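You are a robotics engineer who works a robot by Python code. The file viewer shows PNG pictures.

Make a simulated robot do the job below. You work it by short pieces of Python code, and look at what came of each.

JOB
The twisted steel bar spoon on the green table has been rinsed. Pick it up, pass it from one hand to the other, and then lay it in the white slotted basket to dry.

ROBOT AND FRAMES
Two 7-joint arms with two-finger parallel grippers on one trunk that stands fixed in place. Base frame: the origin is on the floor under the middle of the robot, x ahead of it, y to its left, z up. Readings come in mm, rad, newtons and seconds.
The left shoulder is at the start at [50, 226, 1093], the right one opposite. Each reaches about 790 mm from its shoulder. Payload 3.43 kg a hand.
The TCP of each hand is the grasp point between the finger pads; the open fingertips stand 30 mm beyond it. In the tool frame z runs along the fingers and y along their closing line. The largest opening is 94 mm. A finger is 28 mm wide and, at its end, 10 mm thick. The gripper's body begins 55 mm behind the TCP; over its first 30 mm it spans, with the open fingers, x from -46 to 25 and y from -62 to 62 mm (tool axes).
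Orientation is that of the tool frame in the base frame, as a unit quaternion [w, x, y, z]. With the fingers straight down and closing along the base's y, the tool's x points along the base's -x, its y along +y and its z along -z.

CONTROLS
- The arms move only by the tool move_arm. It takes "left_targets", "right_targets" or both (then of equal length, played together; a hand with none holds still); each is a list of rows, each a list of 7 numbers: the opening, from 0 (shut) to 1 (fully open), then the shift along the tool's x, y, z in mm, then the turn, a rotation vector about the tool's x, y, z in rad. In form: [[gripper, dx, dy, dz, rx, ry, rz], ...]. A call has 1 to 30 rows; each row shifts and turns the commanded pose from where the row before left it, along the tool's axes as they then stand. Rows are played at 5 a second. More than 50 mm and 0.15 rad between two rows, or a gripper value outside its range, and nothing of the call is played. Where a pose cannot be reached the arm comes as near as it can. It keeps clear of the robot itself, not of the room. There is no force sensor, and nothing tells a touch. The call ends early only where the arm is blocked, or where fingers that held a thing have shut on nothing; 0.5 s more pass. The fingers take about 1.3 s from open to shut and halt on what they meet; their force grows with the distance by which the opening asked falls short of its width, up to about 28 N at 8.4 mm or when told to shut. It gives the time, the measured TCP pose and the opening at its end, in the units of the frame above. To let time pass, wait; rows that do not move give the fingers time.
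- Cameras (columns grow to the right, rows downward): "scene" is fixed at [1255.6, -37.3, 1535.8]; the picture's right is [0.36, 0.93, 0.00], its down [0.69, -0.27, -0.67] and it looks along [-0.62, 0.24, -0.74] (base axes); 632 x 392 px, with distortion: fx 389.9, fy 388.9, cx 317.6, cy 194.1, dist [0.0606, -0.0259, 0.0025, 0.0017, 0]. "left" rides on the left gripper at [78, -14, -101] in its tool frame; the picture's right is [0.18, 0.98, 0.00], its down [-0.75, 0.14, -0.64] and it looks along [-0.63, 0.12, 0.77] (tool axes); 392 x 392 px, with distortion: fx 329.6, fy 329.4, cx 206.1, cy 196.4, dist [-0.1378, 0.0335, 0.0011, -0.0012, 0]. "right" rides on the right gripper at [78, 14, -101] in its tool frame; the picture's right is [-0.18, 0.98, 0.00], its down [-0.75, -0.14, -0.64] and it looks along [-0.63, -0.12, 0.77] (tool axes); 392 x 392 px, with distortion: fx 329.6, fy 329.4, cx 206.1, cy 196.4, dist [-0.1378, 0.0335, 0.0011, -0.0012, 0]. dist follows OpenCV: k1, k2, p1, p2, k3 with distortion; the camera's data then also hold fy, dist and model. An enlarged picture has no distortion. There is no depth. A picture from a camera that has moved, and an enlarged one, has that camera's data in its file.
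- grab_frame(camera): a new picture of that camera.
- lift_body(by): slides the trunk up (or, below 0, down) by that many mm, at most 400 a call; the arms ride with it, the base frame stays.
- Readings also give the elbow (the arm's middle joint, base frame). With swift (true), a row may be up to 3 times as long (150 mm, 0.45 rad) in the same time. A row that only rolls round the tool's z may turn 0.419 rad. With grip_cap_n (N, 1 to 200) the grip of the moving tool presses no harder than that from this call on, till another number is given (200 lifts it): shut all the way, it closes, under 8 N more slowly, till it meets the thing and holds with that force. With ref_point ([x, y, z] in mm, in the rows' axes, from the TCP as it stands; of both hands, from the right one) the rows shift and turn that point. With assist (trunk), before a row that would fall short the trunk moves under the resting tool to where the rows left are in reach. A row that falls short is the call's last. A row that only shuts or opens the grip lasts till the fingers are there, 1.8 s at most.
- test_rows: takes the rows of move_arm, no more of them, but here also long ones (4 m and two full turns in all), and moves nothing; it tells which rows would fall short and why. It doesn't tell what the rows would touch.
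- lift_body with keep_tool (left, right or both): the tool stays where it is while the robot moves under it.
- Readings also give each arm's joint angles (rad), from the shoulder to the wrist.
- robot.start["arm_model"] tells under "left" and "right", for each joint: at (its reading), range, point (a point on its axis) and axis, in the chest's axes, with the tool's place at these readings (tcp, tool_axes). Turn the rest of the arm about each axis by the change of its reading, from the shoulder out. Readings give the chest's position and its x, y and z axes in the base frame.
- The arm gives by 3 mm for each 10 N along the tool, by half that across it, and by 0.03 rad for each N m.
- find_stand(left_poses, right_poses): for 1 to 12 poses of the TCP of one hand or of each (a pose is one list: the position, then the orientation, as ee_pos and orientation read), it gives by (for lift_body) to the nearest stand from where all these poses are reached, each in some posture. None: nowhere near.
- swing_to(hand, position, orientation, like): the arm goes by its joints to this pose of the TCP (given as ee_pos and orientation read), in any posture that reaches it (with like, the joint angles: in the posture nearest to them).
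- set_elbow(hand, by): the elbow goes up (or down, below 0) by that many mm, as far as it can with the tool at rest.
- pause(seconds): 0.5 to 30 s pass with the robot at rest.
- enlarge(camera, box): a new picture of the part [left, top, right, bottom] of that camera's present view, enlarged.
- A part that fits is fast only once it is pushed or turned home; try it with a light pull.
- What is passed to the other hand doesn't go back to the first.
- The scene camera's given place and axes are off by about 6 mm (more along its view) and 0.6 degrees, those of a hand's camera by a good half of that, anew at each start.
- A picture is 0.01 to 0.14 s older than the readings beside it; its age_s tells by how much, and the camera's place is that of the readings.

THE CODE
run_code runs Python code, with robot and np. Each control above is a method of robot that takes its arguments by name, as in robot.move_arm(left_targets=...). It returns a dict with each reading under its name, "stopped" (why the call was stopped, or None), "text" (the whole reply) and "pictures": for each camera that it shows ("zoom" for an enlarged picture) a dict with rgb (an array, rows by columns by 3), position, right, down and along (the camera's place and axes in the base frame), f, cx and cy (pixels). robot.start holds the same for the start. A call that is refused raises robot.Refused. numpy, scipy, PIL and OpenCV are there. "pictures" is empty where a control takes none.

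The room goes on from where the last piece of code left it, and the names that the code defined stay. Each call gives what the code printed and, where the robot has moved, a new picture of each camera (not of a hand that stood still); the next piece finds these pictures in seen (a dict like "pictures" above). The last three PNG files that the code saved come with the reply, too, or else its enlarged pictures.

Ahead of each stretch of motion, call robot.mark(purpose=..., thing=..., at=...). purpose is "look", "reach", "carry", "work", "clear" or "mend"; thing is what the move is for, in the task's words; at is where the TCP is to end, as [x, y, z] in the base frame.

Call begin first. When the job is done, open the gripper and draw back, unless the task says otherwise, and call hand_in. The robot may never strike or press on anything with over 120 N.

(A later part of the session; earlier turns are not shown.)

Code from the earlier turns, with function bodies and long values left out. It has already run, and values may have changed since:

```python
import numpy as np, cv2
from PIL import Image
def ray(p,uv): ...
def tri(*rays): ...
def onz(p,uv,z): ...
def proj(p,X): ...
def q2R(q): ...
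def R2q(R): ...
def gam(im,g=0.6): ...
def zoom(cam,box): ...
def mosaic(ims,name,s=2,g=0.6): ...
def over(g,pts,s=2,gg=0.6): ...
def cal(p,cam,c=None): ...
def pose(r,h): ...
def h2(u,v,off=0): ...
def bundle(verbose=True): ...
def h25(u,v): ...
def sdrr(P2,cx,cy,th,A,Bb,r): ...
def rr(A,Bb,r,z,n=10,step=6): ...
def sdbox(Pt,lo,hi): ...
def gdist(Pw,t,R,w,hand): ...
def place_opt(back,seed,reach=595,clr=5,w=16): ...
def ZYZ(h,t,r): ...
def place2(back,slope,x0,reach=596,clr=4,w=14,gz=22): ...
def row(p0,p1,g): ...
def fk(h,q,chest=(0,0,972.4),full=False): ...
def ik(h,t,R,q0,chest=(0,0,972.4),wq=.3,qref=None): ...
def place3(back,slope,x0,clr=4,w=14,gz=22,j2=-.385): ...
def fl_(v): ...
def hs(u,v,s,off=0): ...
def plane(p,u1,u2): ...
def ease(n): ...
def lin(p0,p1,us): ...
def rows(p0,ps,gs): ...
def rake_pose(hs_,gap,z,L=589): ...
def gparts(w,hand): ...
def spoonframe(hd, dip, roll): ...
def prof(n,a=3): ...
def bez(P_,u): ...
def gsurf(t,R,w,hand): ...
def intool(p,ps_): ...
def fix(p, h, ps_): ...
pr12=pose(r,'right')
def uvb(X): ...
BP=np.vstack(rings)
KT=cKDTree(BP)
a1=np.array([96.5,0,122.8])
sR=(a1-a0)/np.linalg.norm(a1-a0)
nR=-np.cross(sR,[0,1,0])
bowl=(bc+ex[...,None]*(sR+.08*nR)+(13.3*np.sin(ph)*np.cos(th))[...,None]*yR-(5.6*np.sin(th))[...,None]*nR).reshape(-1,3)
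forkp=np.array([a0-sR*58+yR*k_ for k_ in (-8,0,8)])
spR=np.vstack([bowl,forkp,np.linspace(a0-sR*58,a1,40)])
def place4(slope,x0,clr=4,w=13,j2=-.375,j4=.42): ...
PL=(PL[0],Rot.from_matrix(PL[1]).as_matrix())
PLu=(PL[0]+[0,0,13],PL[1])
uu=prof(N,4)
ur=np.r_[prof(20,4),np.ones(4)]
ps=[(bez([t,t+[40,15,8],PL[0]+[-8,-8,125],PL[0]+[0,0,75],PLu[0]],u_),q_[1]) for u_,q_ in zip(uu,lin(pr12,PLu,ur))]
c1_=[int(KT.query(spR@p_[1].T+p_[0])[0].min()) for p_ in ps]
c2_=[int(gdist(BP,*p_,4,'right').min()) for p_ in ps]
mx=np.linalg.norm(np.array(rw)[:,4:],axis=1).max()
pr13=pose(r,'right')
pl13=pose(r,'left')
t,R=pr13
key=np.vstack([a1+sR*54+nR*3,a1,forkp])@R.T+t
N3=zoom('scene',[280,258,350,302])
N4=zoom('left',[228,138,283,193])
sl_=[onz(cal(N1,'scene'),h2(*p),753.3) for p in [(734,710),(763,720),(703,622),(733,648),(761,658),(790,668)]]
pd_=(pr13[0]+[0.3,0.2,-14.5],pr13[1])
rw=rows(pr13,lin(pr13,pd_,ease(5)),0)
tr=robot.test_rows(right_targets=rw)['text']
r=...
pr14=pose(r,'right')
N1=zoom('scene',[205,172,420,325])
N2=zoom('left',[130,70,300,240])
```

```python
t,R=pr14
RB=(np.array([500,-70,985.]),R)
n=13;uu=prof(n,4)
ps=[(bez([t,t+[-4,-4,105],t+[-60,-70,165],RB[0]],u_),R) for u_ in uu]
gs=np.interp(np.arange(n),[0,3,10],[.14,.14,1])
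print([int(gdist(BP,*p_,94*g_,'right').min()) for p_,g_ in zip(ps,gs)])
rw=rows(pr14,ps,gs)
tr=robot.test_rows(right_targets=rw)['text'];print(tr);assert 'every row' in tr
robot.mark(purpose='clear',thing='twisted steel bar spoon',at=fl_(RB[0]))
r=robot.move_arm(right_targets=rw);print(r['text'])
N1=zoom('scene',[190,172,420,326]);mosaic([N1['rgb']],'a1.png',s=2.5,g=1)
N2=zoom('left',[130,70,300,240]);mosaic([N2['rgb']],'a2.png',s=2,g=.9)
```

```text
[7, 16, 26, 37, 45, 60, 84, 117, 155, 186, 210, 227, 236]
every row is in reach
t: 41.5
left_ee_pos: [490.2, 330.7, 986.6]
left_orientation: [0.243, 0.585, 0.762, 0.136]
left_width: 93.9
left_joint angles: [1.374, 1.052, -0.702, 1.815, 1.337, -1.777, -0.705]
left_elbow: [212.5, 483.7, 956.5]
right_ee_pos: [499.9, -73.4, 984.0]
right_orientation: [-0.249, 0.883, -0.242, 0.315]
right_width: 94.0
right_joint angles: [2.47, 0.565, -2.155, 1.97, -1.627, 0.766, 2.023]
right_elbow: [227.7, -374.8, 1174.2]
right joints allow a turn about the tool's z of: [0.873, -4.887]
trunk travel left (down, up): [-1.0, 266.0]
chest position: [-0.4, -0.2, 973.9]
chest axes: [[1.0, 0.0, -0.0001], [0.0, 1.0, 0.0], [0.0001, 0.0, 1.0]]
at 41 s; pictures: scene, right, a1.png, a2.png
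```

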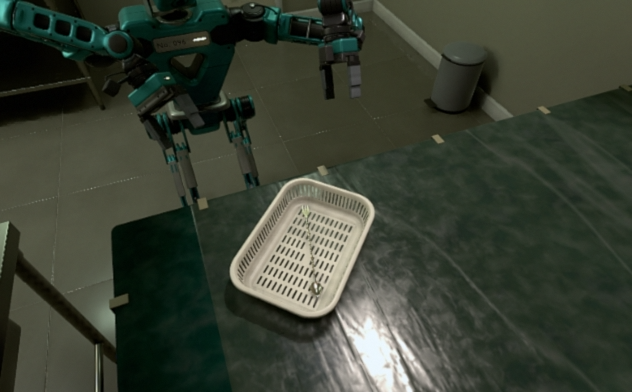

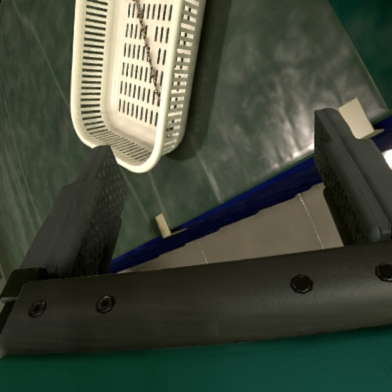

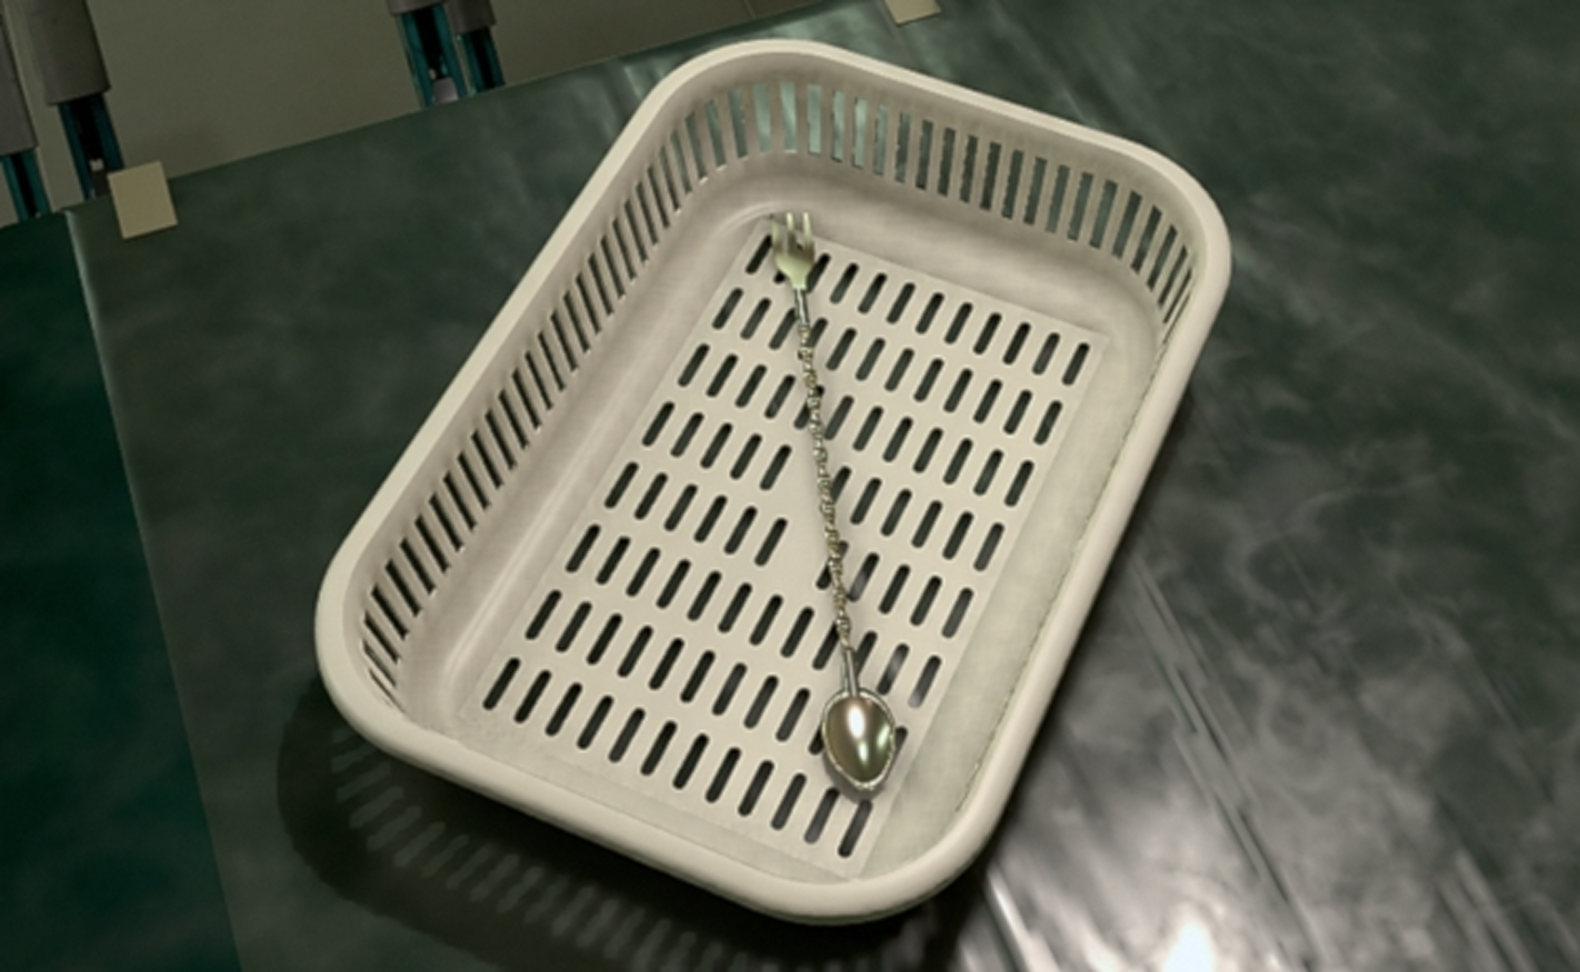

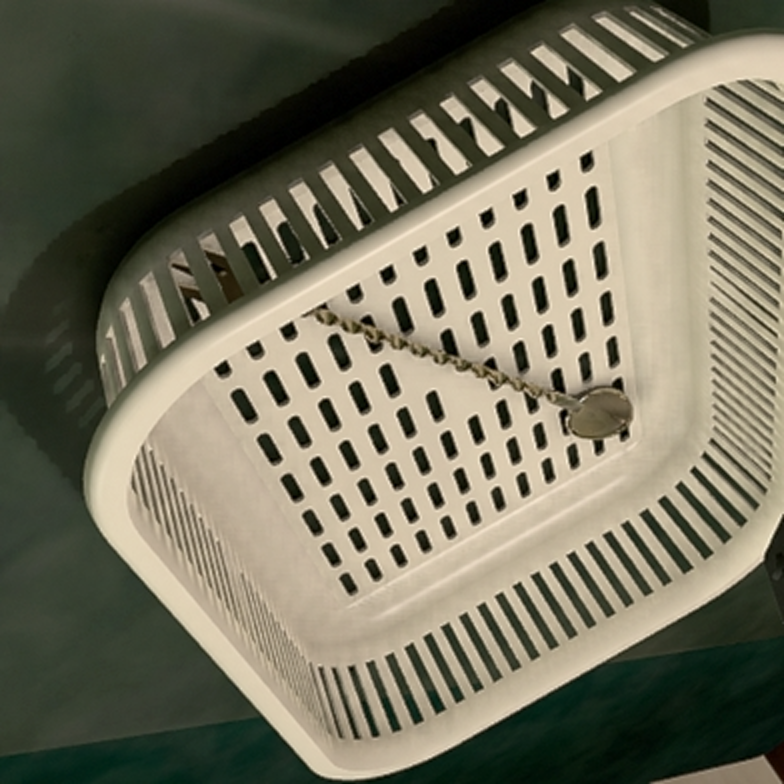

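Request:
hand_in()

```text
Handed in.
```

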